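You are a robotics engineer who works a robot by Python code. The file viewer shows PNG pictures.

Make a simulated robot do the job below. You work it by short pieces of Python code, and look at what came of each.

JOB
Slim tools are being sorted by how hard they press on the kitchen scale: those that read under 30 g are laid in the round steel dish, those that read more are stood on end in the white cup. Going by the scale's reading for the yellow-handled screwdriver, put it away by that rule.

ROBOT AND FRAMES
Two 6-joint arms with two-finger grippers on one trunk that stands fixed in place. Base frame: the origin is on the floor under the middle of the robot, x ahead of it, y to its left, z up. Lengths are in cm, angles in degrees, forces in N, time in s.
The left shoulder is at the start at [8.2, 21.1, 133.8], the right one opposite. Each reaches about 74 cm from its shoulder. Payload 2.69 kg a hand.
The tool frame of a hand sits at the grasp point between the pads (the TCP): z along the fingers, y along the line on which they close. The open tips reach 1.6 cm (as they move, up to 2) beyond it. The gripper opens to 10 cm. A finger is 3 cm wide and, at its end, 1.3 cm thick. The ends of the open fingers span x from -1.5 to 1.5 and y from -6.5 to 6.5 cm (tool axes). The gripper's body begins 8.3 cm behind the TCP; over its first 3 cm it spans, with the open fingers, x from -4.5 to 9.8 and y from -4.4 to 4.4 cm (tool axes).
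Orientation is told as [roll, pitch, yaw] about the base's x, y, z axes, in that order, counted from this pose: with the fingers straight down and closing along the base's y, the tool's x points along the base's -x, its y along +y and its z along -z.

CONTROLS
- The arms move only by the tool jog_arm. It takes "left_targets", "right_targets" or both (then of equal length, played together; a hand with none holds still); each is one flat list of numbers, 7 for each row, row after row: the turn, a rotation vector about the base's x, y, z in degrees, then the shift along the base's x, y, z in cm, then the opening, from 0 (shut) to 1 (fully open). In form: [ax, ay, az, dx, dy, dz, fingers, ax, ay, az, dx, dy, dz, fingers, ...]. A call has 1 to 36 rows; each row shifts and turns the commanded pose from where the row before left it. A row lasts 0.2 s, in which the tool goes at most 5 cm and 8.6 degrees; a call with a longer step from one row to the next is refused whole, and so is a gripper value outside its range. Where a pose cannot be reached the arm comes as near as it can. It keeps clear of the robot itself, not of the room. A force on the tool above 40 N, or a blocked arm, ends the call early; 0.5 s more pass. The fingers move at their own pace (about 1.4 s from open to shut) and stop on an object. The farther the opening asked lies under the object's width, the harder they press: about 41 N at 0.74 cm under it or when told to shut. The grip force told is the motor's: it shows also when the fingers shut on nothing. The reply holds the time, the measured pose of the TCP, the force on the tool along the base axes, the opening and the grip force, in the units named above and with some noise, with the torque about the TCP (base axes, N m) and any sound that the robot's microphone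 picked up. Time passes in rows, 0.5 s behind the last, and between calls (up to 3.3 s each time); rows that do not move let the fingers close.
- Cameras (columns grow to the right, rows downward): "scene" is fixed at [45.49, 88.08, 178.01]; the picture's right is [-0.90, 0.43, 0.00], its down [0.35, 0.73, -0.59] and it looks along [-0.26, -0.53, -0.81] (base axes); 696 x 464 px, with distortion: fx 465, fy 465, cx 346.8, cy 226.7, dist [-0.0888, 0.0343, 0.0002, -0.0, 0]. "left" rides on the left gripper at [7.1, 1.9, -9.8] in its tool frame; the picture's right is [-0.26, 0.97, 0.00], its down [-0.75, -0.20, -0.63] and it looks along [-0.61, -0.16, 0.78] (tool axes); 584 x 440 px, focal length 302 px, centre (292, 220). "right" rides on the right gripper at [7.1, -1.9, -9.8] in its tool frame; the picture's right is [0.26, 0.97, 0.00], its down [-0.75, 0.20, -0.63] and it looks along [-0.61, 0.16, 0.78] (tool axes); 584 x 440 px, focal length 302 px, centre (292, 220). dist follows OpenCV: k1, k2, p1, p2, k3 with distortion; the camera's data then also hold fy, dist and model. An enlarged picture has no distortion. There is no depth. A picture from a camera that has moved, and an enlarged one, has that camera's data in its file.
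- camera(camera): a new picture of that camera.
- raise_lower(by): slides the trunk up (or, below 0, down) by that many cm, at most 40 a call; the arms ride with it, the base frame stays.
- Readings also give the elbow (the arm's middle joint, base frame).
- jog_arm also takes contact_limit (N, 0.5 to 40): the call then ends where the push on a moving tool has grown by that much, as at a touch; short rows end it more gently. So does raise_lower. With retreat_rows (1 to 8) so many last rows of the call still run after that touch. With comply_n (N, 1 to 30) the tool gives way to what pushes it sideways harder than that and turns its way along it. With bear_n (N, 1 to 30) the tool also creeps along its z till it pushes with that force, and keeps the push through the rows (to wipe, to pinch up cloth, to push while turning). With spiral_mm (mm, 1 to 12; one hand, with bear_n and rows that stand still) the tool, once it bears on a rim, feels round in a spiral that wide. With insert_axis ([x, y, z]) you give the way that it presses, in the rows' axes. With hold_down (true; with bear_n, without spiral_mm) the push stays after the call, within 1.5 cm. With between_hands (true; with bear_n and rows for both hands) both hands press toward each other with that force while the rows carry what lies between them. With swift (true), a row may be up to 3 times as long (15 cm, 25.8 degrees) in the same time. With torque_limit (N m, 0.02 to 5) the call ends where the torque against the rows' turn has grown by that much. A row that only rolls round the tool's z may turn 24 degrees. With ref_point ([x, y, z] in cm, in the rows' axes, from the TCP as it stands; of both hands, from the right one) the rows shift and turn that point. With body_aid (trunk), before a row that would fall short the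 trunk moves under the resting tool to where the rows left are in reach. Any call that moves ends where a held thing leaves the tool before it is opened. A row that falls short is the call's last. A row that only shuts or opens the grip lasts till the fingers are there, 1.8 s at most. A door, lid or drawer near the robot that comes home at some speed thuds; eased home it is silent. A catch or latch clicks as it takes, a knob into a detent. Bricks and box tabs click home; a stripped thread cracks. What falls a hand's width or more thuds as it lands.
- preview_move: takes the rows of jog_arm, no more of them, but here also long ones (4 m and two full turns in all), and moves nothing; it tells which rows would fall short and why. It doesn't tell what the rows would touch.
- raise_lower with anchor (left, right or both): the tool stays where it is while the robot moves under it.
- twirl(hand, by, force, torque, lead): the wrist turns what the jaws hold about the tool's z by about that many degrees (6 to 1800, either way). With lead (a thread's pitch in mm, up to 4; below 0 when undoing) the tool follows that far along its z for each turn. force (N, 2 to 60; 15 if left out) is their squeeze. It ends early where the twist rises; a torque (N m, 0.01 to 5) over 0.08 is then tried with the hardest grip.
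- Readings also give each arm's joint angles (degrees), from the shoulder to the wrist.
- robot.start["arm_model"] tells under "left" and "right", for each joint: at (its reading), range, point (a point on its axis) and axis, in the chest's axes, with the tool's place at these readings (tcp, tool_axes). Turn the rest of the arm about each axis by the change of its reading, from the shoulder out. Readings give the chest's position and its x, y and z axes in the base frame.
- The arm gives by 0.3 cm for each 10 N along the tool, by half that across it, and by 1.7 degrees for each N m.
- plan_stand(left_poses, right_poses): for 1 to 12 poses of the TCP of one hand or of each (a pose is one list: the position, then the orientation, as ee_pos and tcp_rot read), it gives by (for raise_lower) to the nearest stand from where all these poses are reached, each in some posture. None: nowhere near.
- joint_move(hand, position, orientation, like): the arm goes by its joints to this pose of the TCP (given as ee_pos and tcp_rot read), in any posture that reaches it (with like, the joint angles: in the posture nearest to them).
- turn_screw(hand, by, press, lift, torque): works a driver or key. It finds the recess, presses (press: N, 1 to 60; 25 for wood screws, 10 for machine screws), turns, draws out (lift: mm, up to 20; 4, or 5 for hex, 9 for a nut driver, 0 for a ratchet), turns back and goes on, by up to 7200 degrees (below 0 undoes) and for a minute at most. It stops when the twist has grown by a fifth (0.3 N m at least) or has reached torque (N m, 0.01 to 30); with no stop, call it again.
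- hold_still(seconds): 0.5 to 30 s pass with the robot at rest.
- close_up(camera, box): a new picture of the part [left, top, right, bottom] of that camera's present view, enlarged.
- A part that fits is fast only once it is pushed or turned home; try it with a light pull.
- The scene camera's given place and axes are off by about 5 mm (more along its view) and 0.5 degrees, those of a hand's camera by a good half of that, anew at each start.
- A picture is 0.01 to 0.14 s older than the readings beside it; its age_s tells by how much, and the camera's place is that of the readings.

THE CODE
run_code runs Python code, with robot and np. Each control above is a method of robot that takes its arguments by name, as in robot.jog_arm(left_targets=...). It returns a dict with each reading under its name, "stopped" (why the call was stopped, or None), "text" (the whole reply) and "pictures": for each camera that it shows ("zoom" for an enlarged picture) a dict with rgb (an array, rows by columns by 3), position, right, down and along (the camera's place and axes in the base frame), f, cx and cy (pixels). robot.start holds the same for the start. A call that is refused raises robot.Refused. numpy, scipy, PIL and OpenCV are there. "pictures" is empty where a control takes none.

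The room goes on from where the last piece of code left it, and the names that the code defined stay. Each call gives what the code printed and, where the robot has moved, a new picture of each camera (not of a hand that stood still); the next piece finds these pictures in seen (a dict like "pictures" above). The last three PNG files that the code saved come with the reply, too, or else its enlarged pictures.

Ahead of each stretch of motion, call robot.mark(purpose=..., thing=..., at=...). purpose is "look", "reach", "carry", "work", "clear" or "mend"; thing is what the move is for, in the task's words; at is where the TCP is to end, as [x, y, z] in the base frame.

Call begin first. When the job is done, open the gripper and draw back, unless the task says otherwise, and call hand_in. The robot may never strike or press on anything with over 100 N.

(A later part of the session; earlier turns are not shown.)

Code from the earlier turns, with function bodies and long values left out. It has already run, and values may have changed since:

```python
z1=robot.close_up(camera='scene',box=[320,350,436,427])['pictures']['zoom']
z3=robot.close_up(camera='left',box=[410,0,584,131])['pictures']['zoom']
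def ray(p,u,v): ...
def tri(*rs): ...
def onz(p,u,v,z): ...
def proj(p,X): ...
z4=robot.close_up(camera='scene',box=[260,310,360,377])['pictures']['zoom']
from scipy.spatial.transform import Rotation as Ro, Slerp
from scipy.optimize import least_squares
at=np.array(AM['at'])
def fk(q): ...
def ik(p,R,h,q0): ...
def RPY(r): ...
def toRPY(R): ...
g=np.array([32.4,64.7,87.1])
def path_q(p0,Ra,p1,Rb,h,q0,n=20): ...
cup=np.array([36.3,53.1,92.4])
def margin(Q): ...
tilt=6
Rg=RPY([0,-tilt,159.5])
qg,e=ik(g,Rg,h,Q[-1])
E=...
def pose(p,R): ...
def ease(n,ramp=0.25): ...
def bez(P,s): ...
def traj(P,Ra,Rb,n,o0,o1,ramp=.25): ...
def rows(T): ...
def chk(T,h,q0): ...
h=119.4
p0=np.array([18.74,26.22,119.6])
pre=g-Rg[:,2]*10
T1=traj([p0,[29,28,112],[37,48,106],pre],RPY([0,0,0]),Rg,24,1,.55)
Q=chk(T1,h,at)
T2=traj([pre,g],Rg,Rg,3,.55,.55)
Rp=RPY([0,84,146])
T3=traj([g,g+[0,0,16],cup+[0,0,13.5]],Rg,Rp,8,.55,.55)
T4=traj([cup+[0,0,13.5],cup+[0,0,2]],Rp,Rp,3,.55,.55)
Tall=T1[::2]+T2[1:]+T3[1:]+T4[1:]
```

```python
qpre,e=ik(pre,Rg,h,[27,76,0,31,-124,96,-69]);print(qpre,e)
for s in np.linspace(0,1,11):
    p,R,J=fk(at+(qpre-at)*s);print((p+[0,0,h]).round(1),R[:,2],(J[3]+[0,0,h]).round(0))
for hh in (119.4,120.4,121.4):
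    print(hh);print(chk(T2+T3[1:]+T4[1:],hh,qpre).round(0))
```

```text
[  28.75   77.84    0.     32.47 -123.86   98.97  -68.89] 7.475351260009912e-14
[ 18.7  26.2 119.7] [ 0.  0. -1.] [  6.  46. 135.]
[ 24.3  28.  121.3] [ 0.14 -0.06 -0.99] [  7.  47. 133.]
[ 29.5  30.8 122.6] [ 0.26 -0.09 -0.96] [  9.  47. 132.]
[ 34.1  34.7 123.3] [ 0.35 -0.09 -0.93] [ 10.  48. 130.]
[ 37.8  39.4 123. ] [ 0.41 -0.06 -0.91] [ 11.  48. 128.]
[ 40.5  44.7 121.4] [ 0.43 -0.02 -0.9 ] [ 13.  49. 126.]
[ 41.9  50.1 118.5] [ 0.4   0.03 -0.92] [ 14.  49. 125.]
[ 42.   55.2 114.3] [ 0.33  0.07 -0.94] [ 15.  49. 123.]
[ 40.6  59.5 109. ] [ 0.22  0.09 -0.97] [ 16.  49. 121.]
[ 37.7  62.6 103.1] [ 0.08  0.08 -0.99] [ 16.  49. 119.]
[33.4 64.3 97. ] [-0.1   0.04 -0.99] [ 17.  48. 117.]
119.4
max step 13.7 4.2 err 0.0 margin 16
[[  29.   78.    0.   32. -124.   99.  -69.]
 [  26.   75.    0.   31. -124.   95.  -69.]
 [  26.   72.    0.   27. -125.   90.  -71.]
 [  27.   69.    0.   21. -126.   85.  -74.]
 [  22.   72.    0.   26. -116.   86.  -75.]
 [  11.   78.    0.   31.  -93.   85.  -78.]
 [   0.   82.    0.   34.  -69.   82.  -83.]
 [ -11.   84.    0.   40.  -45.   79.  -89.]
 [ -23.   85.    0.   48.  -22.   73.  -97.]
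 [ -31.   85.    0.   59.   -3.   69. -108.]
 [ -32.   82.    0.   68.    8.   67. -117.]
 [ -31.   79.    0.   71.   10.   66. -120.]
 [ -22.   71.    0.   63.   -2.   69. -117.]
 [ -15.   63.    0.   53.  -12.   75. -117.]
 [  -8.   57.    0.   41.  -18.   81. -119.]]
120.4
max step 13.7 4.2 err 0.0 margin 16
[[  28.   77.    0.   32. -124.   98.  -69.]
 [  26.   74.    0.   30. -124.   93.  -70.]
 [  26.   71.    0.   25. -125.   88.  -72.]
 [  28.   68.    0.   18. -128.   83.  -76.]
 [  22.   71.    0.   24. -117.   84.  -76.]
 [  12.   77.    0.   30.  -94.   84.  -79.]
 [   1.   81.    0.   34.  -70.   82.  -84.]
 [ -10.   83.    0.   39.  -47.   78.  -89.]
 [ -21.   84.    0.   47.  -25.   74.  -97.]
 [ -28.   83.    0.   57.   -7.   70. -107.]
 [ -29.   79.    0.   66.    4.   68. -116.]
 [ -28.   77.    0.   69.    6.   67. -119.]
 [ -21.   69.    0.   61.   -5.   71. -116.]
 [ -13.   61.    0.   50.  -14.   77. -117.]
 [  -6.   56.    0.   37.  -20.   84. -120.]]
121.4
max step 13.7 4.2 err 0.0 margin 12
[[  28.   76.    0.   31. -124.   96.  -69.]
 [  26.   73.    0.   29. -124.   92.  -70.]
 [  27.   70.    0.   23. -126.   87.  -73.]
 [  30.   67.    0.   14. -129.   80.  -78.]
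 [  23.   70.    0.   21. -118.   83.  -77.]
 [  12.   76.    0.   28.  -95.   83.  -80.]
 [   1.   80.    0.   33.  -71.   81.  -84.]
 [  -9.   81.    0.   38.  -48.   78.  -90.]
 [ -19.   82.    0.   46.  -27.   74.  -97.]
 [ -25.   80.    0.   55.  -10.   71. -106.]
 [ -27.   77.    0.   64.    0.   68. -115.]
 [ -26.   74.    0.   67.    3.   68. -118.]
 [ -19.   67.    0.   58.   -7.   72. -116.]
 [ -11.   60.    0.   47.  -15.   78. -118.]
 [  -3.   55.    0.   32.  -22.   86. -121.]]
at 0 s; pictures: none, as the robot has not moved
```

```python
g=np.array([32.7,64.55,87.1]);pre=g-Rg[:,2]*10
robot.mark(purpose='reach',thing='yellow-handled screwdriver',at=[float(x) for x in g])
r=robot.raise_lower(by=-14);print(r['text'])
if not r['stopped']:
    r=robot.joint_move(hand='left',position=[float(x) for x in pre],orientation=[float(x) for x in toRPY(Rg)],like=[float(x) for x in qpre]);print(r['text'])
```

```text
clock: 2.2
left_ee_pos: [18.67, 26.12, 119.57]
left_tcp_rot: [-0.1, -0.1, 0.1]
left_force: [-0.9, -0.5, -0.3]
left_wrist_torque: [-0.02, -0.01, -0.02]
left_opening: 9.98
left_grip_force: 0.0
left_joint angles: [39.7, 120.8, 0.0, 132.2, -40.6, 98.3, -132.6]
left_elbow: [5.83, 45.81, 134.52]
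right_ee_pos: [48.14, 9.24, 119.71]
right_tcp_rot: [0.0, 0.0, 0.0]
right_force: [-0.1, -0.2, 0.8]
right_wrist_torque: [0.0, 0.0, 0.01]
right_opening: 9.98
right_grip_force: 0.1
right_joint angles: [115.1, -3.3, 0.0, 10.4, -152.4, 115.4, -147.0]
right_elbow: [31.62, -6.75, 132.34]
trunk travel left (down, up): [-75.2, 18.8]
chest position: [-0.07, 0.07, 119.4]
chest axes: [[1.0, 0.0, 0.0003], [0.0, 1.0, -0.0001], [-0.0003, 0.0001, 1.0]]
clock: 5.3
left_ee_pos: [33.62, 64.14, 96.98]
left_tcp_rot: [0.3, -5.8, 159.5]
left_force: [-1.0, 0.1, 0.3]
left_wrist_torque: [0.0, -0.04, 0.03]
left_opening: 9.98
left_grip_force: 0.1
left_joint angles: [29.4, 77.7, 0.0, 32.3, -124.1, 99.3, -68.8]
left_elbow: [17.28, 48.31, 116.59]
right_ee_pos: [48.24, 9.23, 119.55]
right_tcp_rot: [0.0, 0.0, 0.0]
right_force: [0.4, 1.0, 0.7]
right_wrist_torque: [0.0, 0.01, 0.02]
right_opening: 9.98
right_grip_force: 0.1
right_joint angles: [115.7, -3.2, 0.0, 9.2, -152.3, 114.8, -147.4]
right_elbow: [31.85, -6.54, 132.51]
trunk travel left (down, up): [-75.2, 18.8]
chest position: [-0.05, 0.06, 119.3]
chest axes: [[1.0, 0.0, 0.0], [0.0, 1.0, -0.0002], [0.0, 0.0002, 1.0]]
at 5 s; pictures: scene, right, left
```

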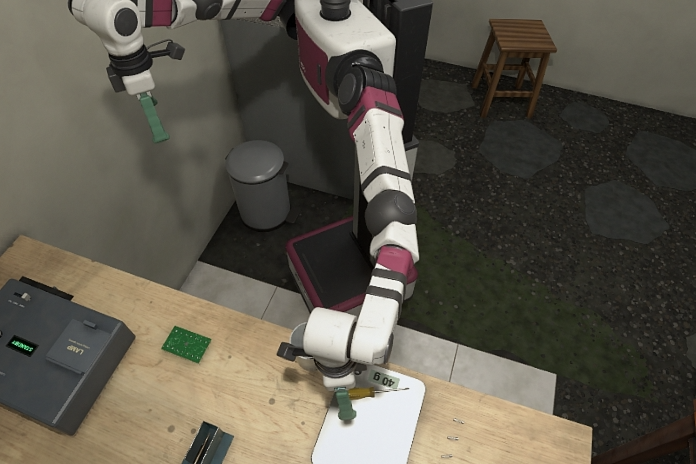

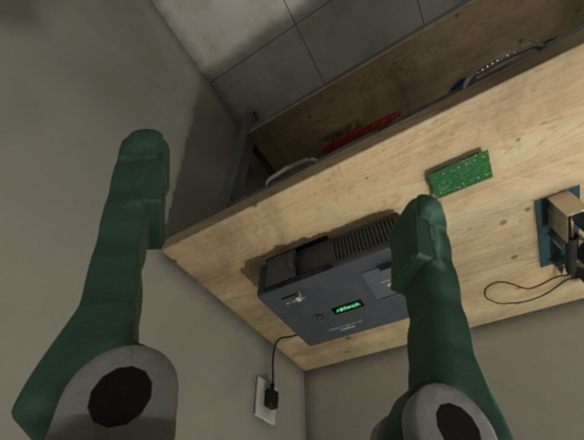

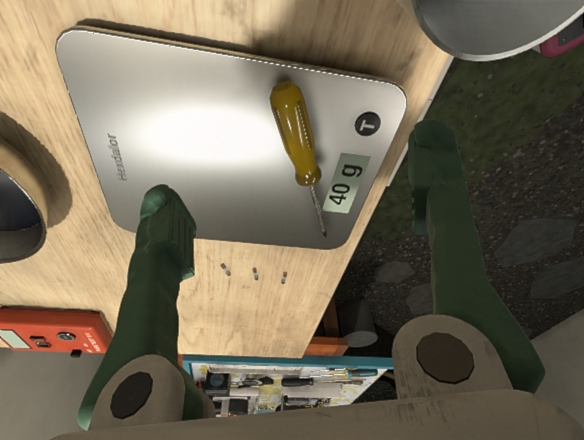

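```python
L1=seen['left'];print({a:b for a,b in L1.items() if a!='rgb'})
y1=robot.close_up(camera='left',box=[200,65,440,246])['pictures']['zoom']
y2=robot.close_up(camera='left',box=[384,0,584,150])['pictures']['zoom']
y3=robot.close_up(camera='scene',box=[300,360,416,437])['pictures']['zoom']
```

```text
{'position': array([ 40.4 ,  59.66, 106.08]), 'right': array([-0.58, -0.82,  0.03]), 'down': array([-0.57,  0.43,  0.7 ]), 'along': array([-0.58,  0.39, -0.71]), 'f': 302.4, 'cx': 292.0, 'cy': 220.0, 'age_s': 0.138}
at 5 s; pictures: 027_zoom.png, 028_zoom.png, 029_zoom.png
```

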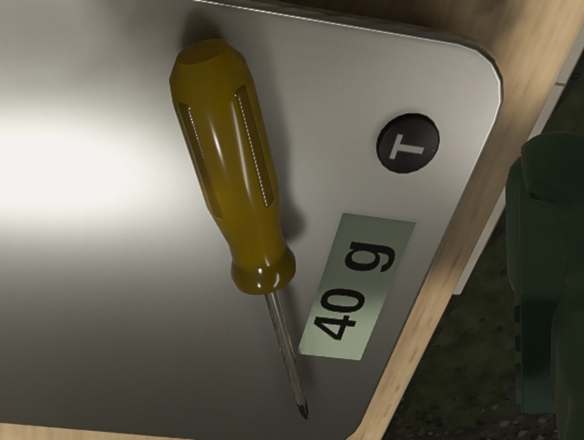

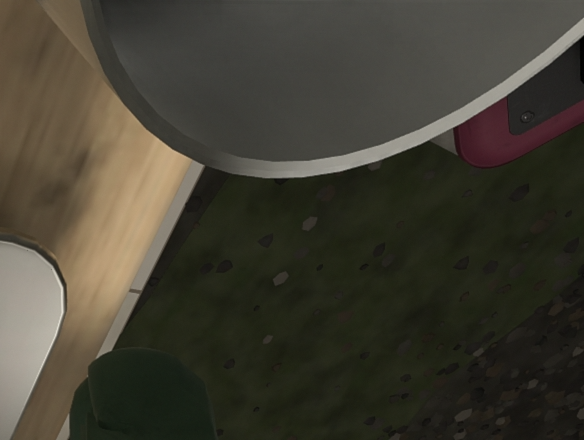

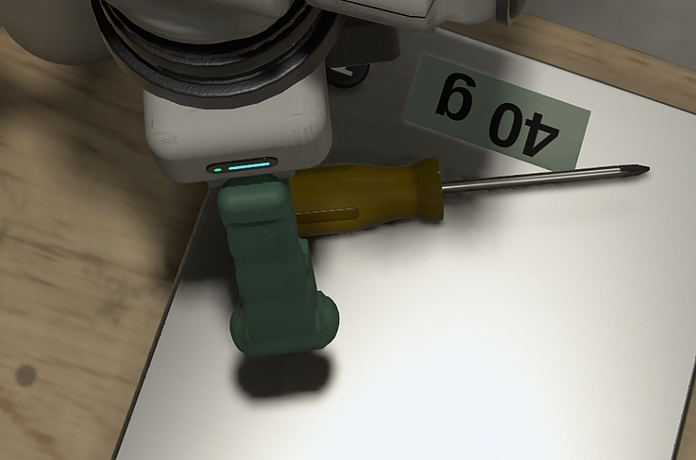

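```python
F={'T':((227,120),(345,126),(408,143)),
   'dc1':((287,178),(408,87),(342,213)),
   'dc2':((306,113),(376,58),(416,222)),
   'dc3':((474,170),None,(360,360)),
   'butt':((110,266),(399,238),(202,51)),
   'neck':((326,246),(490,74),(267,281)),
   'tip':((533,228),None,(306,419))}
for k,(a,b,c) in F.items():
    print(k,'scene+now',tri(ray(z1,*a),ray(y1,*c)),'start+now',tri(ray(z3,*b),ray(y1,*c)) if b else None)
# joint fit with camera offsets
def adj(p,dr,dt,Rt=np.eye(3)):
    M=Ro.from_rotvec(Rt@np.radians(dr)).as_matrix();q=dict(p)
    for k in ('right','down','along'): q[k]=M@p[k]
    q['position']=p['position']+Rt@dt;return q
Rs=RPY([-.1,-.1,0]);Rn=RPY(r['left_tcp_rot'])
rim_s=[(213,210),(479,205),(345,80),(340,334)]
rim_l0=[(146,382),(314,318),(260,268),(203,427)]
rim_l1=[(82,0),(110,84),(160,140),(215,170),(280,178),(400,157),(500,99),(583,36)]
names=list(F)
def resid(x):
    s=lambda p:adj(p,x[0:3],x[3:6]);l0=lambda p:adj(p,x[6:9],x[9:12],Rs);l1=lambda p:adj(p,x[6:9],x[9:12],Rn)
    out=list(x[0:3]/.4)+list(x[3:6]/.5)+list(x[6:9]/.25)+list(x[9:12]/.25)
    for i,k in enumerate(names):
        X=x[16+3*i:19+3*i];a,b,c=F[k]
        out+=list((proj(s(z1),X)-a)/2)+list((proj(l1(y1),X)-c)/3)
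        if b: out+=list((proj(l0(z3),X)-b)/3)
    c=x[12:15];rad=x[15]
    for p,L in ((s(z4),rim_s),(l0(z3),rim_l0),(l1(y2),rim_l1)):
        out+=[(np.linalg.norm(onz(p,u,v,c[2])-c)-rad)/.08 for u,v in L]
    return np.array(out)
x0=np.r_[np.zeros(12),cup,3.85,np.concatenate([tri(ray(z1,*F[k][0]),ray(y1,*F[k][2]))[0] for k in names])]
S=least_squares(resid,x0);x=S.x;sd=np.sqrt(np.diag(np.linalg.inv(S.jac.T@S.jac)))
print(S.cost,x[:12]);print('cup',x[12:16],sd[12:16])
PT={k:x[16+3*i:19+3*i] for i,k in enumerate(names)}
for i,k in enumerate(names): print(k,PT[k],sd[16+3*i:19+3*i])
a=PT['tip']-PT['butt'];print(np.linalg.norm(a),np.degrees(np.arctan2(a[1],a[0])),np.degrees(np.arcsin(a[2]/np.linalg.norm(a))))
```

```text
T scene+now (array([29.95, 60.8 , 88.07]), [0.23, 0.23]) start+now (array([28.59, 60.8 , 86.16]), [0.07, 0.07])
dc1 scene+now (array([28.9 , 63.32, 87.68]), [0.26, 0.26]) start+now (array([27.62, 63.49, 86.06]), [0.03, 0.03])
dc2 scene+now (array([27.39, 61.68, 87.82]), [0.21, 0.21]) start+now (array([25.96, 61.74, 86.12]), [0.04, 0.04])
dc3 scene+now (array([23.05, 65.75, 87.38]), [0.23, 0.23]) start+now None
butt scene+now (array([35.42, 63.64, 88.6 ]), [0.41, 0.41]) start+now (array([34.46, 63.95, 86.9 ]), [0.08, 0.08])
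neck scene+now (array([28.87, 66.08, 88.62]), [0.34, 0.34]) start+now (array([27.68, 66.35, 87.32]), [0.02, 0.02])
tip scene+now (array([22.42, 68.46, 88.21]), [0.26, 0.26]) start+now None
2.713333244189209 [ 0.09  0.4  -0.12 -0.43  0.06  0.1  -0.03 -0.15  0.05 -0.05  0.05  0.02]
cup [35.56 53.26 93.14  3.82] [0.1  0.08 0.32 0.03]
T [28.7  60.71 86.53] [0.13 0.11 0.39]
dc1 [27.74 63.37 86.45] [0.13 0.12 0.38]
dc2 [26.1  61.66 86.47] [0.13 0.11 0.38]
dc3 [21.82 65.9  86.45] [0.17 0.14 0.39]
butt [34.55 63.72 87.51] [0.12 0.12 0.38]
neck [27.81 66.24 87.64] [0.13 0.13 0.37]
tip [21.25 68.69 87.46] [0.17 0.15 0.37]
14.196576870456973 159.4906856439814 -0.22401579009332911
at 5 s; pictures: none, as the robot has not moved
```

```python
def cur(r): return np.array(r['left_ee_pos'],float),RPY(r['left_tcp_rot'])
def brief(r): print({k:r[k] for k in ('stopped','clock','left_ee_pos','left_tcp_rot','left_force','left_wrist_torque','left_opening','left_grip_force','left_joint angles','chest position')}, [l for l in r['text'].split('\n') if 'sound' in l.lower() or 'heard' in l.lower()])
g=np.array([32.4,64.57,88.45])
robot.mark(purpose='reach',thing='yellow-handled screwdriver',at=[float(v) for v in g])
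p,R=cur(r)
T=traj([p,g-Rg[:,2]*1.2],R,Rg,7,.42,.42,.4)
r=robot.jog_arm(left_targets=rows(T));brief(r)
w1=robot.close_up(camera='left',box=[180,110,460,330])['pictures']['zoom']
w2=robot.close_up(camera='scene',box=[300,360,416,437])['pictures']['zoom']
```

```text
{'stopped': None, 'clock': 7.2, 'left_ee_pos': [32.6, 64.69, 89.77], 'left_tcp_rot': [0.0, -6.1, 159.5], 'left_force': [0.3, -0.4, 0.0], 'left_wrist_torque': [-0.03, 0.0, 0.0], 'left_opening': 4.25, 'left_grip_force': 0.1, 'left_joint angles': [25.4, 71.9, 0.0, 26.5, -124.6, 89.2, -71.5], 'chest position': [-0.03, 0.06, 119.3]} []
at 7 s; pictures: scene, left, 031_zoom.png, 032_zoom.png
```

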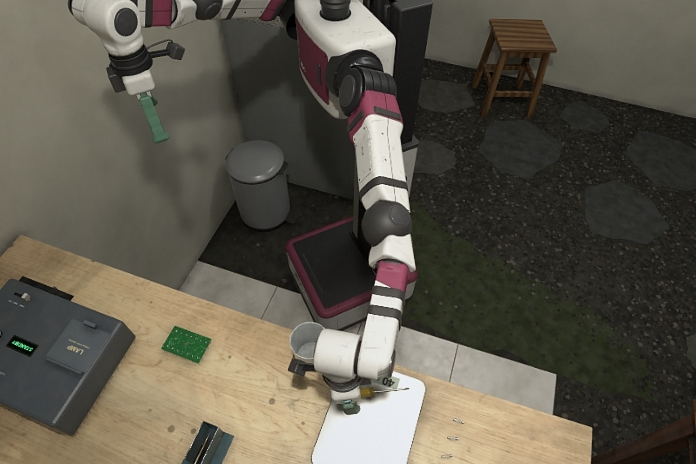

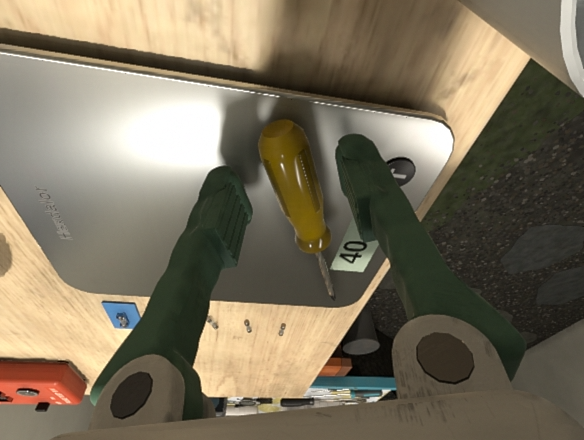

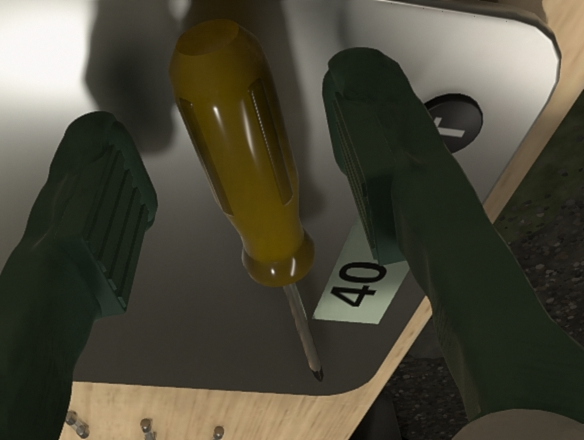

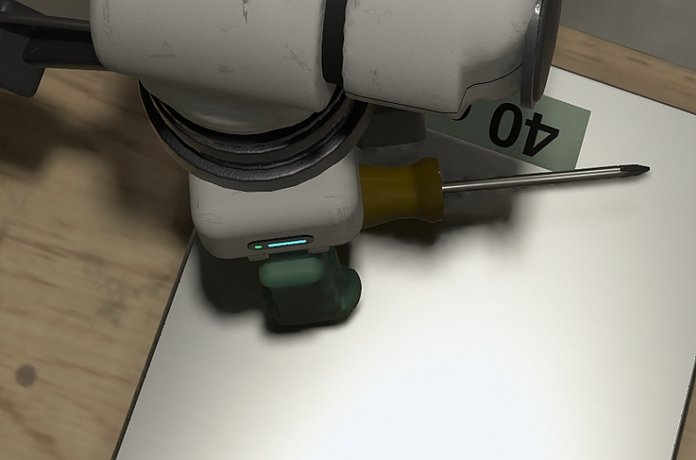

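```python
for k,a,b in (('butt',(202,51),(208,38)),('neck',(267,281),(286,277)),('tip',(306,419),(322,382)),('dc3',(360,360),(379,324)),('dc4',(298,353),(312,319))):
    X,e=tri(ray(y1,*a),ray(w1,*b));p,R=cur(r);print(k,X,e,'tool',R.T@(X-p), proj(w1,PT[k]) if k in PT else '')
```

```text
butt [34.89 63.62 88.11] [0.01, 0.01] tool [2.68 0.2  1.38] [215.11  38.33]
neck [28.75 65.79 88.93] [0.01, 0.01] tool [-3.88  0.32  1.26] [285.93 265.05]
tip [21.69 68.55 87.74] [0.0, 0.0] tool [-11.29   0.21   3.25] [323.58 381.24]
dc3 [22.2  65.83 86.69] [0.01, 0.01] tool [-9.76  2.57  4.14] [380.95 323.93]
dc4 [23.91 67.49 86.73] [0.05, 0.05] tool [-8.75  0.42  3.99]
at 7 s; pictures: none, as the robot has not moved
```

```python
p,R=cur(r);g=np.array([32.42,64.55,88.62])
T=traj([p,g],Rg,Rg,4,.42,.42,.4)
r=robot.jog_arm(left_targets=rows(T),contact_limit=3);brief(r)
if not r['stopped'] and abs(r['left_force'][2])<3:
    r=robot.jog_arm(left_targets=[0,0,0,0,0,0,.15]);brief(r)
w3=robot.close_up(camera='left',box=[180,110,460,330])['pictures']['zoom']
```

```text
{'stopped': "stopped in row 4 (left hand): the force on the tool changed by as much as was asked; the commanded pose now lies on the row's line, as far along as the tool got", 'clock': 8.7, 'left_ee_pos': [32.49, 64.62, 88.89], 'left_tcp_rot': [0.0, -6.1, 159.5], 'left_force': [0.0, -0.1, 0.7], 'left_wrist_torque': [0.0, 0.0, -0.03], 'left_opening': 4.25, 'left_grip_force': 0.4, 'left_joint angles': [24.6, 71.2, 0.0, 26.6, -124.4, 88.2, -71.3], 'chest position': [-0.04, 0.05, 119.29]} []
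at 9 s; pictures: scene, left, 035_zoom.png
```

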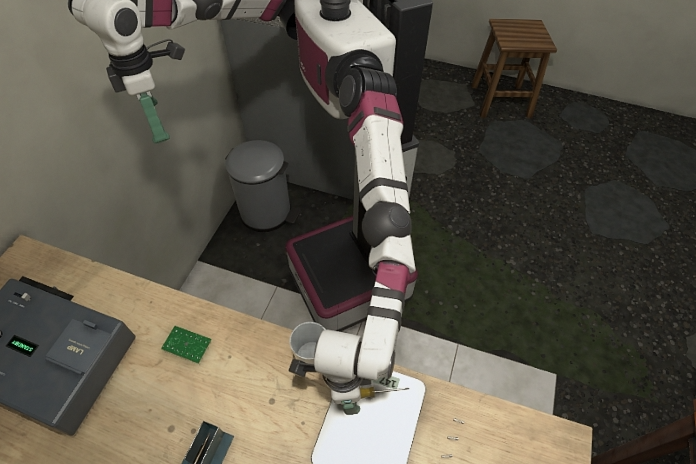

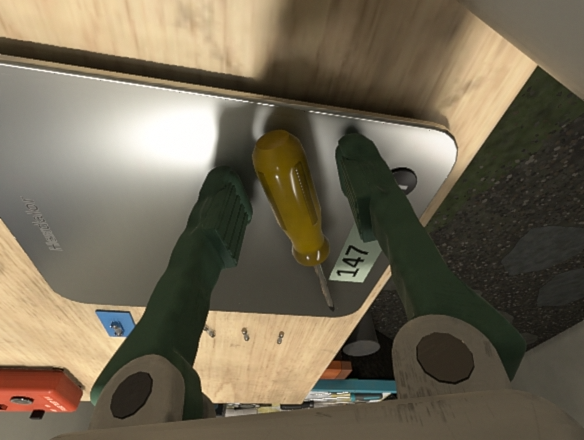

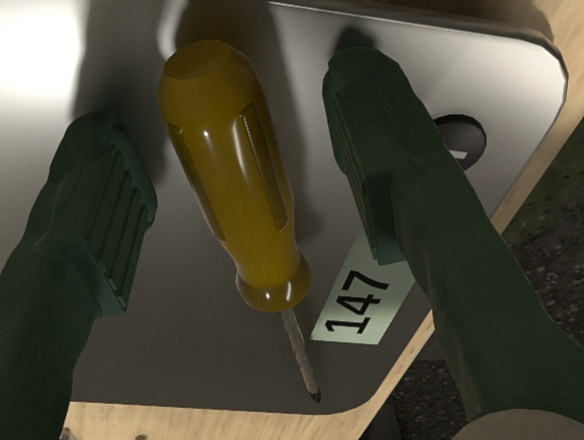

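```python
r=robot.jog_arm(left_targets=[0,0,0,0,0,.22,.42, 0,0,0,0,0,0,.16]);brief(r)
w3=robot.close_up(camera='left',box=[180,110,460,330])['pictures']['zoom']
```

```text
{'stopped': None, 'clock': 10.4, 'left_ee_pos': [32.58, 64.46, 89.01], 'left_tcp_rot': [-0.5, -6.1, 159.7], 'left_force': [0.2, -0.9, 0.8], 'left_wrist_torque': [0.0, 0.03, 0.02], 'left_opening': 2.19, 'left_grip_force': 23.4, 'left_joint angles': [23.3, 71.5, 0.0, 28.6, -123.4, 88.4, -70.1], 'chest position': [-0.03, 0.05, 119.3]} []
at 10 s; pictures: scene, left, 038_zoom.png
```

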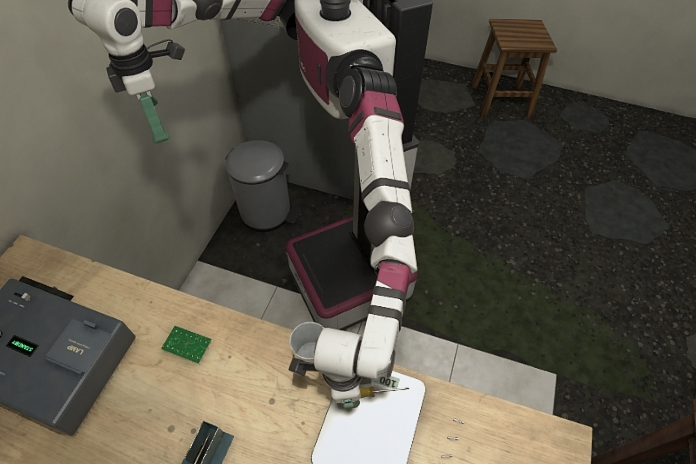

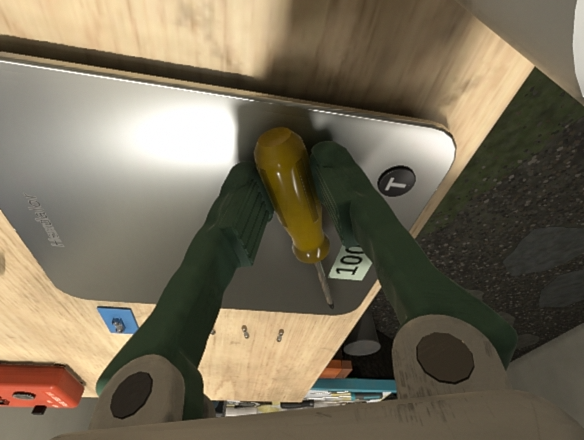

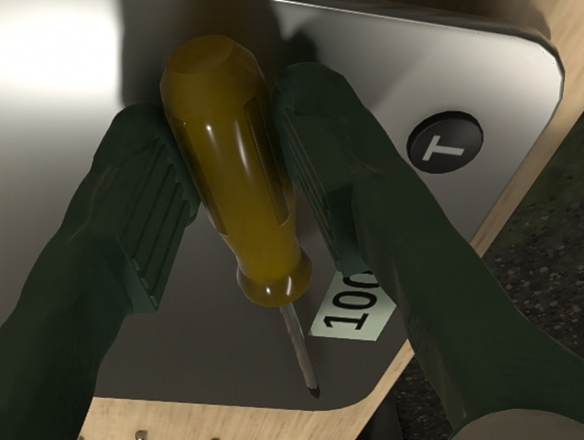

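```python
cup=np.array([35.65,53.3,93.5])
tip_t=np.array([-11.7,0,2.3]);Rp=RPY([0,84,146])
end=cup+[0,0,-8.5]-Rp@tip_t;print(end)
robot.mark(purpose='carry',thing='yellow-handled screwdriver',at=[float(v) for v in end])
p,R=cur(r)
T=traj([p,p+[0.3,-0.3,5.5]],Rg,Rg,4,.16,.16,.4)
r=robot.jog_arm(left_targets=rows(T));brief(r)
w4=robot.close_up(camera='left',box=[180,110,460,330])['pictures']['zoom']
w5=robot.close_up(camera='scene',box=[310,360,426,437])['pictures']['zoom']
```

```text
[34.77 53.9  96.88]
{'stopped': None, 'clock': 11.7, 'left_ee_pos': [32.68, 64.25, 94.44], 'left_tcp_rot': [-0.4, -6.1, 159.7], 'left_force': [-1.1, 0.9, 0.0], 'left_wrist_torque': [-0.04, 0.03, -0.03], 'left_opening': 2.19, 'left_grip_force': 23.5, 'left_joint angles': [23.2, 77.0, 0.0, 35.5, -120.3, 95.9, -66.7], 'chest position': [-0.02, 0.07, 119.3]} []
at 12 s; pictures: scene, left, 041_zoom.png, 042_zoom.png
```

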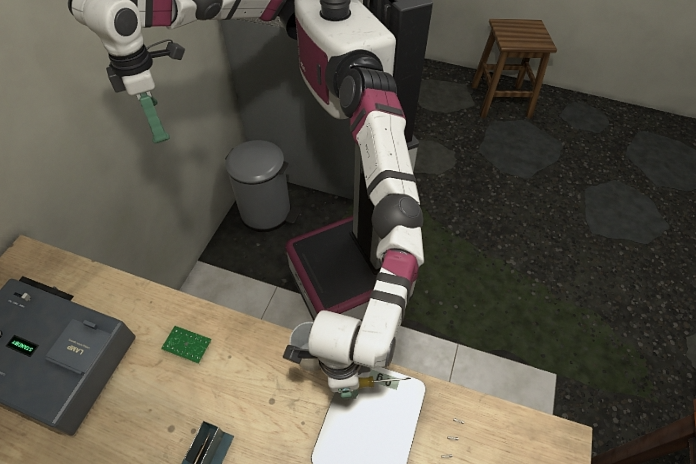

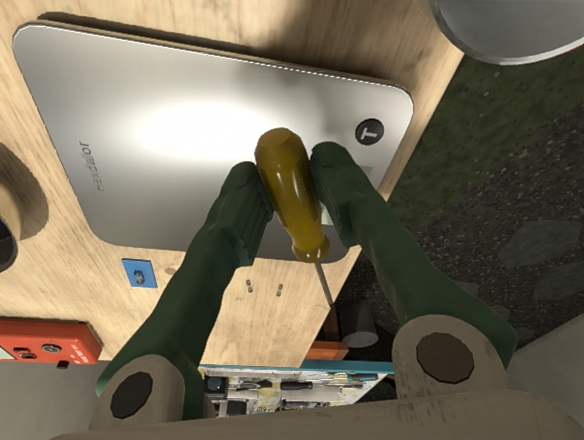

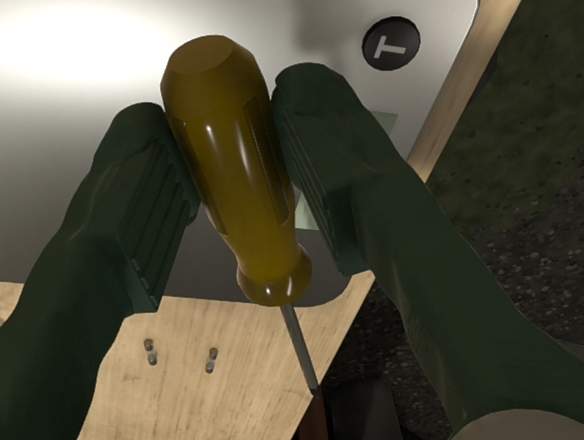

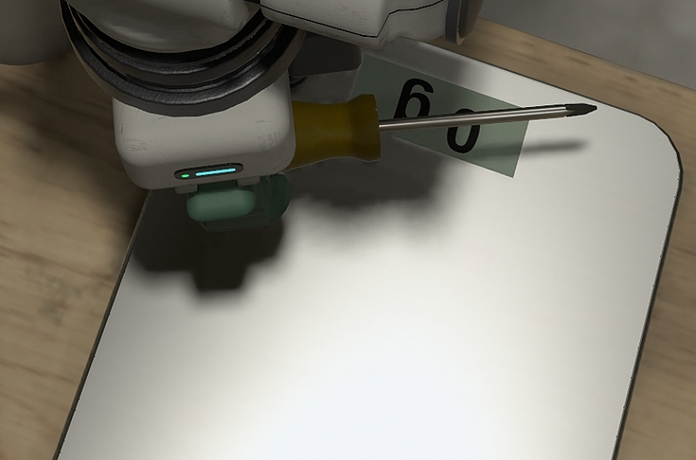

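```python
p,R=cur(r);h=119.3
for pitch,yaw in ((78,143),(78,146),(80,144)):
    Rp=RPY([0,pitch,yaw]);hov=cup+[0,0,2.0]-Rp@tip_t
    T=traj([p,p+[1.0,-1.5,9],hov+[0,3,1],hov],R,Rp,15,.16,.16)
    T4=traj([hov,hov+[0,0,-11.3]],Rp,Rp,4,.16,.16)
    Q=chk(T+T4[1:],h,r['left_joint angles'])
    print(pitch,yaw,hov,Q[:,0].min(),Q[-1],robot.preview_move(left_targets=rows(T+T4[1:]))['text'])
for (pp,RR,o),q in zip(T+T4[1:],Q):
    t=pp+RR@tip_t;print(t,round(np.linalg.norm((t-cup)[:2]),1),q.round(0))
```

```text
max step 6.9 3.3 err 0.65 margin 14
78 143 [ 35.8   53.19 107.42] -51.60773044562567 [ -11.75   63.19    0.     46.42  -20.     79.41 -114.85] left hand would fall short: row 9, 10, 11, 12 (row 9: the arm can't take that pose from this posture; short by 1.3 cm and 6.0 degrees; another posture of the arm reaches the last pose; with body_aid the robot looks for a place from which the rows are in reach)
max step 6.9 3.3 err 1.18 margin 8
78 146 [ 35.8   53.2  107.42] -57.97750420084518 [ -16.08   63.81    0.     52.81  -16.01   72.91 -115.39] left hand would fall short: row 8, 9, 10, 11, 12, 13 (row 8: the arm can't take that pose from this posture; short by 1.2 cm and 5.0 degrees; another posture of the arm reaches the last pose; with body_aid the robot looks for a place from which the rows are in reach)
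max step 7.1 3.3 err 0.74 margin 12
80 144 [ 35.46  53.44 107.42] -53.8331743718276 [ -12.19   62.37    0.     45.98  -17.93   79.84 -116.08] left hand would fall short: row 8, 9, 10, 11, 12 (row 8: the arm can't take that pose from this posture; short by 0.6 cm and 3.0 degrees; another posture of the arm reaches the last pose; with body_aid the robot looks for a place from which the rows are in reach)
[21.55 68.39 93.4 ] 20.7 [  24.   77.    0.   35. -121.   96.  -67.]
[21.64 68.33 93.55] 20.6 [  23.   78.    0.   35. -118.   95.  -67.]
[21.95 68.12 93.95] 20.2 [  20.   80.    0.   37. -111.   95.  -68.]
[22.51 67.65 94.46] 19.5 [  15.   83.    0.   38. -100.   93.  -69.]
[23.32 66.89 94.93] 18.4 [  9.  86.   0.  40. -86.  90. -70.]
[24.28 65.92 95.29] 17.0 [  1.  89.   0.  43. -72.  86. -72.]
[25.37 64.77 95.56] 15.4 [ -9.  92.   0.  46. -56.  81. -75.]
[26.57 63.46 95.76] 13.6 [-22.  96.   0.  51. -37.  74. -82.]
[27.86 62.04 95.87] 11.7 [-40. 102.   0.  57. -11.  67. -94.]
[29.22 60.53 95.93] 9.7 [ -43.  102.    0.   59.   -1.   68. -101.]
[30.62 58.96 95.93] 7.6 [ -46.  101.    0.   62.    8.   68. -108.]
[32.03 57.36 95.88] 5.4 [ -50.  101.    0.   67.   18.   68. -117.]
[33.42 55.8  95.78] 3.3 [ -54.  101.    0.   72.   28.   69. -126.]
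[34.61 54.47 95.65] 1.6 [ -50.   97.    0.   75.   28.   68. -128.]
[35.38 53.6  95.54] 0.4 [ -41.   89.    0.   73.   19.   68. -123.]
[35.65 53.3  95.5 ] 0.0 [ -39.   88.    0.   72.   17.   69. -123.]
[35.65 53.3  93.16] 0.0 [ -30.   80.    0.   67.    5.   69. -118.]
[35.65 53.3  89.85] 0.0 [ -23.   72.    0.   60.   -5.   72. -115.]
[35.65 53.3  86.54] 0.0 [ -16.   66.    0.   53.  -13.   76. -115.]
[35.65 53.3  84.2 ] 0.0 [ -12.   62.    0.   46.  -18.   80. -116.]
at 12 s; pictures: scene
```

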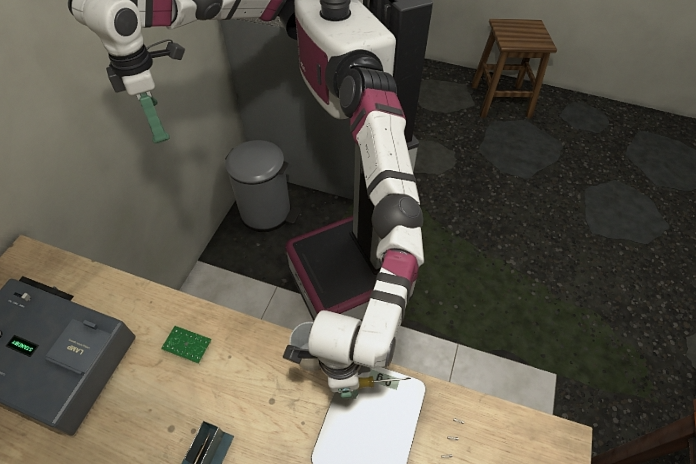

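```python
cands={}
for pitch,yaw in ((80,141),(82,142),(79,140)):
  for c1,c2 in (([3,-1,4],[1,5,0]),([4,-1,5],[2,4,.5])):
    Rp=RPY([0,pitch,yaw]);hov=cup+[0,0,1.8]-Rp@tip_t
    T=traj([p,p+c1,hov+c2,hov],R,Rp,15,.16,.16)
    T4=traj([hov,hov+[0,0,-11.3]],Rp,Rp,4,.16,.16)
    Q=chk(T+T4[1:],h,r['left_joint angles'])
    tips=np.array([pp+RR@tip_t for pp,RR,o in T]);d=np.linalg.norm((tips-cup)[:,:2],axis=1)
    print(pitch,yaw,c1,hov,Q[:,0].min().round(),Q[-1].round(),'tipz',tips[:,2].min().round(1),tips[d<6,2].min().round(1),np.abs(np.diff(Q[:16],axis=0)).max().round(),robot.preview_move(left_targets=rows(T+T4[1:]))['text'])
    cands[(pitch,yaw,c1[0])]=(T,Rp,hov)
```

```text
max step 7.1 3.3 err 0.0 margin 19
80 141 [3, -1, 4] [ 35.47  53.45 107.22] -30.0 [  -7.   61.    0.   38.  -23.   87. -116.] tipz 92.8 94.8 13.0 every row is in reach
max step 7.1 3.3 err 0.0 margin 19
80 141 [4, -1, 5] [ 35.47  53.45 107.22] -30.0 [  -7.   61.    0.   38.  -23.   87. -116.] tipz 93.2 95.1 13.0 every row is in reach
max step 7.3 3.3 err 0.0 margin 19
82 142 [3, -1, 4] [ 35.14  53.7  107.21] -31.0 [  -7.   61.    0.   37.  -21.   88. -117.] tipz 92.7 94.7 13.0 every row is in reach
max step 7.3 3.3 err 0.0 margin 19
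82 142 [4, -1, 5] [ 35.14  53.7  107.21] -32.0 [  -7.   61.    0.   37.  -21.   88. -117.] tipz 93.2 95.0 14.0 every row is in reach
max step 7.1 3.3 err 0.0 margin 19
79 140 [3, -1, 4] [ 35.63  53.32 107.22] -28.0 [  -6.   62.    0.   37.  -24.   88. -116.] tipz 92.9 94.8 12.0 every row is in reach
max step 7.1 3.3 err 0.0 margin 19
79 140 [4, -1, 5] [ 35.63  53.32 107.22] -28.0 [  -6.   62.    0.   37.  -24.   88. -116.] tipz 93.2 95.1 13.0 every row is in reach
at 12 s; pictures: scene
```

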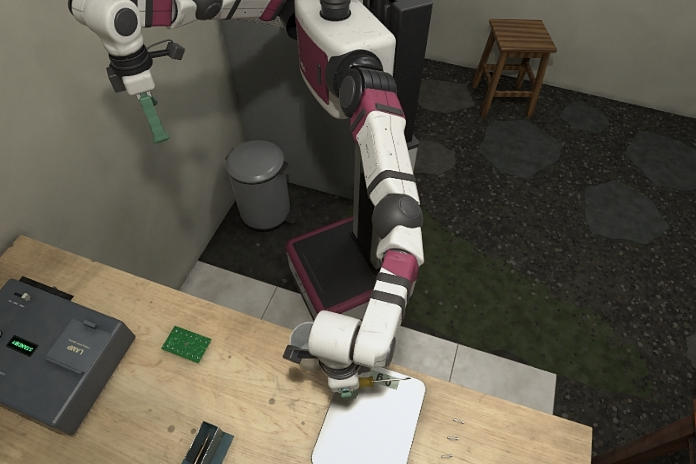

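```python
Rp=RPY([0,79,141]);hov=cup+[0,0,2.1]-Rp@tip_t
T=traj([p,p+[4,-1,5],hov+[2,4,.6],hov],R,Rp,16,.16,.16)
pv=robot.preview_move(left_targets=rows(T))['text'];print(pv)
if 'every row' in pv:
    r=robot.jog_arm(left_targets=rows(T));brief(r)
    v1=robot.close_up(camera='left',box=[210,210,450,390])['pictures']['zoom']
    v2=robot.close_up(camera='scene',box=[250,290,400,390])['pictures']['zoom']
```

```text
every row is in reach
{'stopped': None, 'clock': 15.1, 'left_ee_pos': [35.68, 53.19, 107.81], 'left_tcp_rot': [-1.5, 79.1, 139.3], 'left_force': [-1.0, -0.1, -1.0], 'left_wrist_torque': [-0.01, 0.04, 0.03], 'left_opening': 2.19, 'left_grip_force': 23.6, 'left_joint angles': [-32.4, 85.6, 0.0, 67.0, 8.6, 72.7, -117.2], 'chest position': [-0.04, 0.06, 119.29]} []
at 15 s; pictures: scene, left, 057_zoom.png, 058_zoom.png
```

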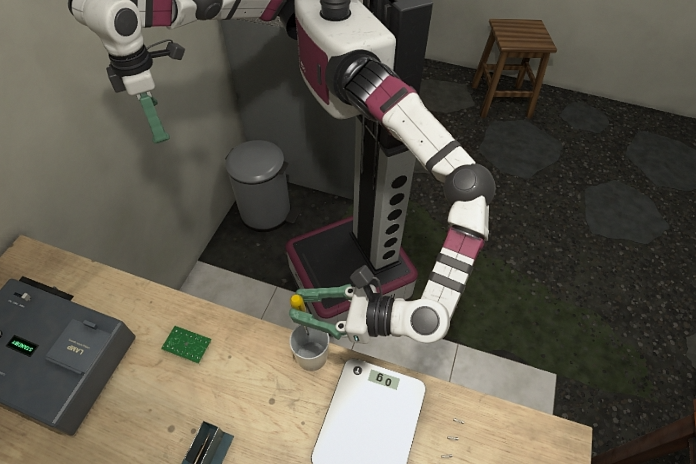

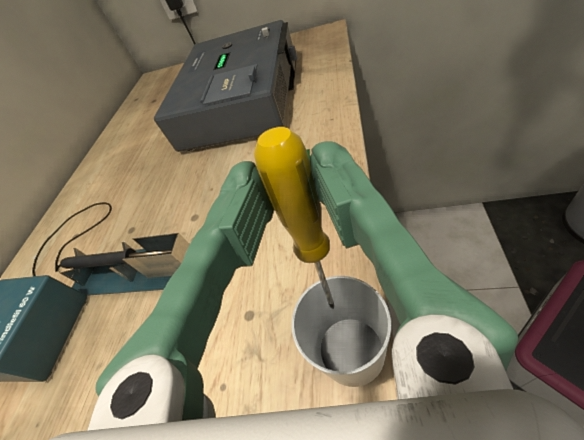

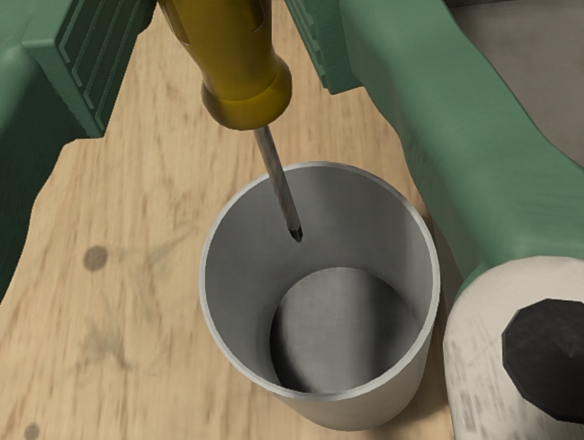

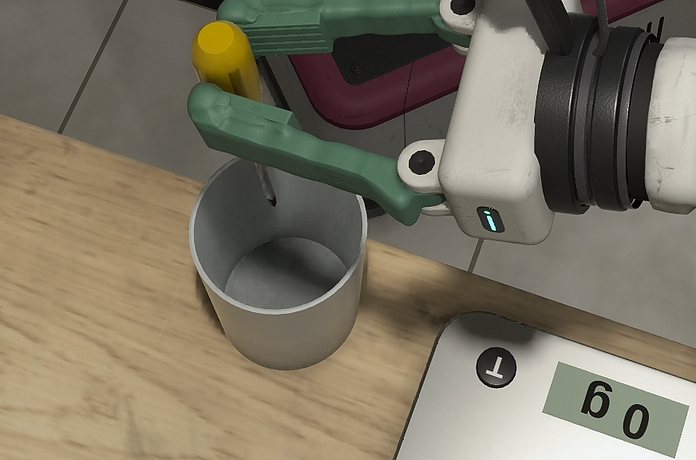

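```python
p,R=cur(r)
sc=lambda q:adj(q,x[0:3],x[3:6])
print('tip',tri(ray(v1,299,241),ray(sc(v2),275,206)),p+R@tip_t)
def circ(views,c0,r0):
    def f(y): return np.array([np.linalg.norm(onz(pc,u,v,y[2])-y[:3])-y[3] for pc,L in views for u,v in L])
    s=least_squares(f,np.r_[c0,r0]);return s.x,np.abs(s.fun).max()
print('rim',circ([(v1,[(199,285),(440,275),(320,161),(322,402),(235,195),(405,196)]),(sc(z4),rim_s),(z3,rim_l0),(y2,rim_l1)],cup,3.8))
print('floor',circ([(v1,[(270,335),(342,267),(290,288),(390,285),(418,318),(280,378)]),(sc(z4),[(365,219),(266,298),(300,243),(420,235),(449,264)])],cup-[0,0,9],3.1))
for zz in (83.5,84,84.5,85,85.5):
    P=np.array([onz(v1,u,v,zz) for u,v in [(270,335),(342,267),(290,288),(390,285),(418,318),(280,378)]])
    s=least_squares(lambda y:np.linalg.norm(P[:,:2]-y[:2],axis=1)-y[2],[35,53,3]);print(zz,s.x)
```

```text
tip (array([35.82, 53.29, 96.35]), [0.37, 0.37]) [35.75 53.21 95.89]
rim (array([35.78, 53.12, 93.33,  3.9 ]), np.float64(0.6195991488328056))
floor (array([35.83, 53.01, 85.79,  2.93]), np.float64(0.6344790527464963))
83.5 [36.7  52.33  3.19]
84 [36.57 52.4   3.14]
84.5 [36.44 52.47  3.09]
85 [36.3  52.54  3.05]
85.5 [36.17 52.61  3.  ]
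at 15 s; pictures: none, as the robot has not moved
```

```python
robot.mark(purpose='carry',thing='yellow-handled screwdriver',at=[35.8,53.1,97.0])
T=traj([p,p+[.1,-.1,-9]],R,R,7,.16,.16,.4)
r=robot.jog_arm(left_targets=rows(T));brief(r)
if not r['stopped']:
    r=robot.jog_arm(left_targets=[0,0,0,0,0,-.25,.16]*12,contact_limit=2.5);brief(r)
v3=robot.close_up(camera='scene',box=[250,290,400,390])['pictures']['zoom']
```

```text
{'stopped': None, 'clock': 16.9, 'left_ee_pos': [35.75, 53.1, 98.64], 'left_tcp_rot': [-1.3, 78.9, 139.4], 'left_force': [-0.2, 0.5, -0.4], 'left_wrist_torque': [-0.01, 0.02, 0.03], 'left_opening': 2.19, 'left_grip_force': 23.5, 'left_joint angles': [-12.9, 66.5, 0.0, 48.5, -17.3, 81.0, -113.6], 'chest position': [-0.03, 0.07, 119.3]} []
{'stopped': "stopped in row 8 (left hand): the force on the tool changed by as much as was asked; the commanded pose now lies on the row's line, as far along as the tool got", 'clock': 18.9, 'left_ee_pos': [35.68, 53.24, 97.06], 'left_tcp_rot': [-0.8, 79.1, 139.9], 'left_force': [-1.3, 0.6, 0.3], 'left_wrist_torque': [-0.01, 0.0, -0.02], 'left_opening': 2.19, 'left_grip_force': 23.3, 'left_joint angles': [-10.2, 64.0, 0.0, 44.5, -20.3, 83.1, -114.5], 'chest position': [-0.04, 0.07, 119.29]} []
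at 19 s; pictures: scene, left, 062_zoom.png
```

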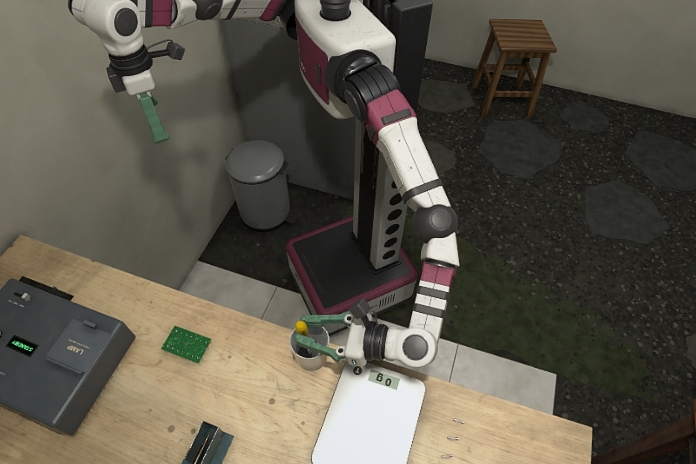

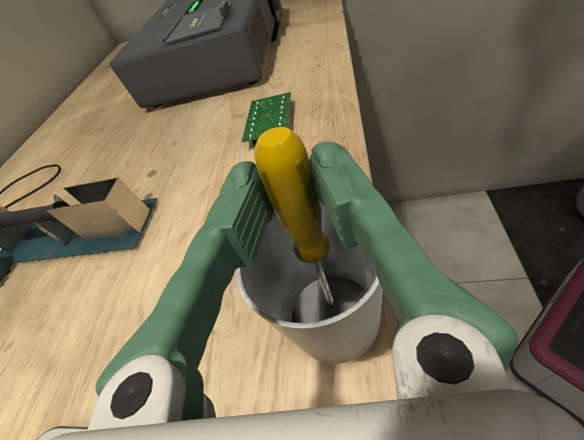

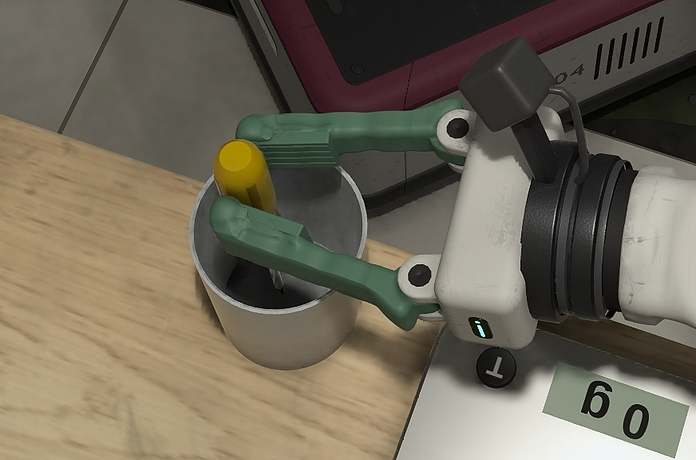

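```python
p,R=cur(r);back=p-R[:,2]*7+[0,0,7]
robot.mark(purpose='clear',thing='yellow-handled screwdriver',at=[float(v) for v in back])
r=robot.jog_arm(left_targets=[0,0,0,0,0,0,.55]);brief(r)
T=traj([p,p-R[:,2]*4+[0,0,2],back],R,R,8,.55,1,.35)
print(chk(T,h,r['left_joint angles'])[-1],robot.preview_move(left_targets=rows(T))['text'])
v3=robot.close_up(camera='scene',box=[250,290,400,390])['pictures']['zoom']
```

```text
{'stopped': None, 'clock': 20.1, 'left_ee_pos': [35.69, 53.26, 97.03], 'left_tcp_rot': [-1.2, 79.1, 139.7], 'left_force': [0.2, 0.5, 0.6], 'left_wrist_torque': [0.02, 0.02, 0.03], 'left_opening': 5.53, 'left_grip_force': 0.0, 'left_joint angles': [-10.2, 63.9, 0.0, 44.4, -20.4, 83.1, -114.6], 'chest position': [-0.04, 0.06, 119.3]} []
max step 0.0 1.9 err 0.0 margin 22
[ -21.74   76.61    0.     42.17   -4.92   92.79 -113.75] every row is in reach
at 20 s; pictures: scene, left, 066_zoom.png
```

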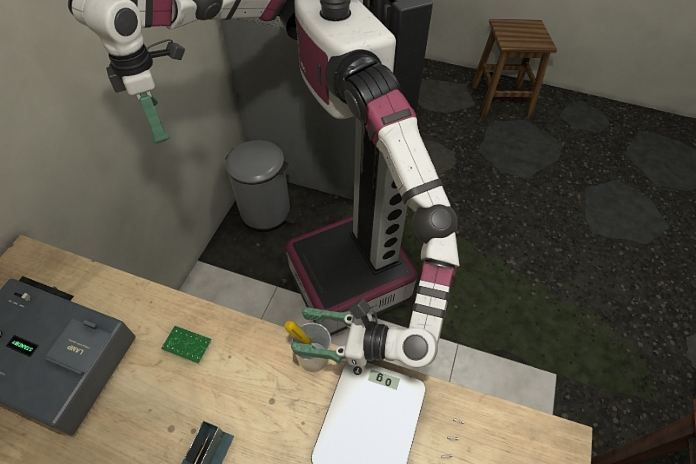

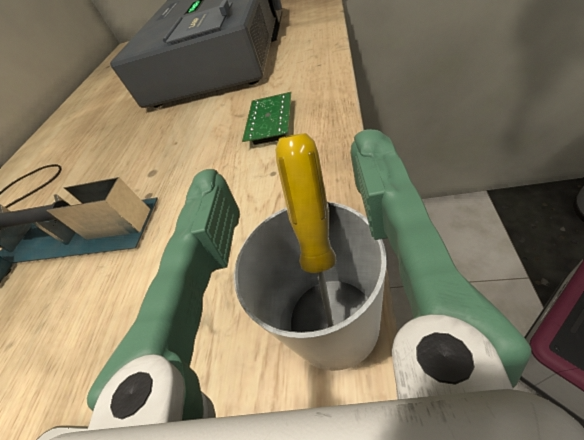

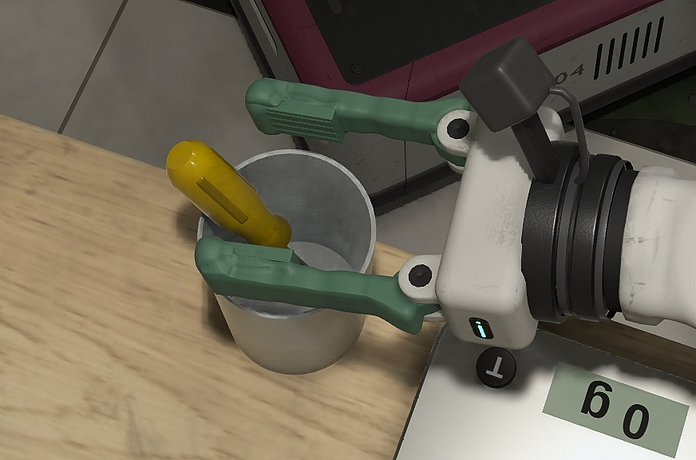

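```python
r=robot.jog_arm(left_targets=rows(T));brief(r)
v4=robot.close_up(camera='scene',box=[250,290,400,390])['pictures']['zoom']
v5=robot.close_up(camera='left',box=[210,110,450,310])['pictures']['zoom']
```

```text
{'stopped': None, 'clock': 22.1, 'left_ee_pos': [30.49, 57.57, 105.58], 'left_tcp_rot': [-1.3, 78.9, 139.7], 'left_force': [-0.4, -0.9, 0.8], 'left_wrist_torque': [0.0, 0.0, 0.02], 'left_opening': 10.02, 'left_grip_force': 0.0, 'left_joint angles': [-24.3, 77.7, 0.0, 45.2, -2.6, 90.6, -114.4], 'chest position': [-0.04, 0.07, 119.3]} []
at 22 s; pictures: scene, left, 069_zoom.png, 070_zoom.png
```

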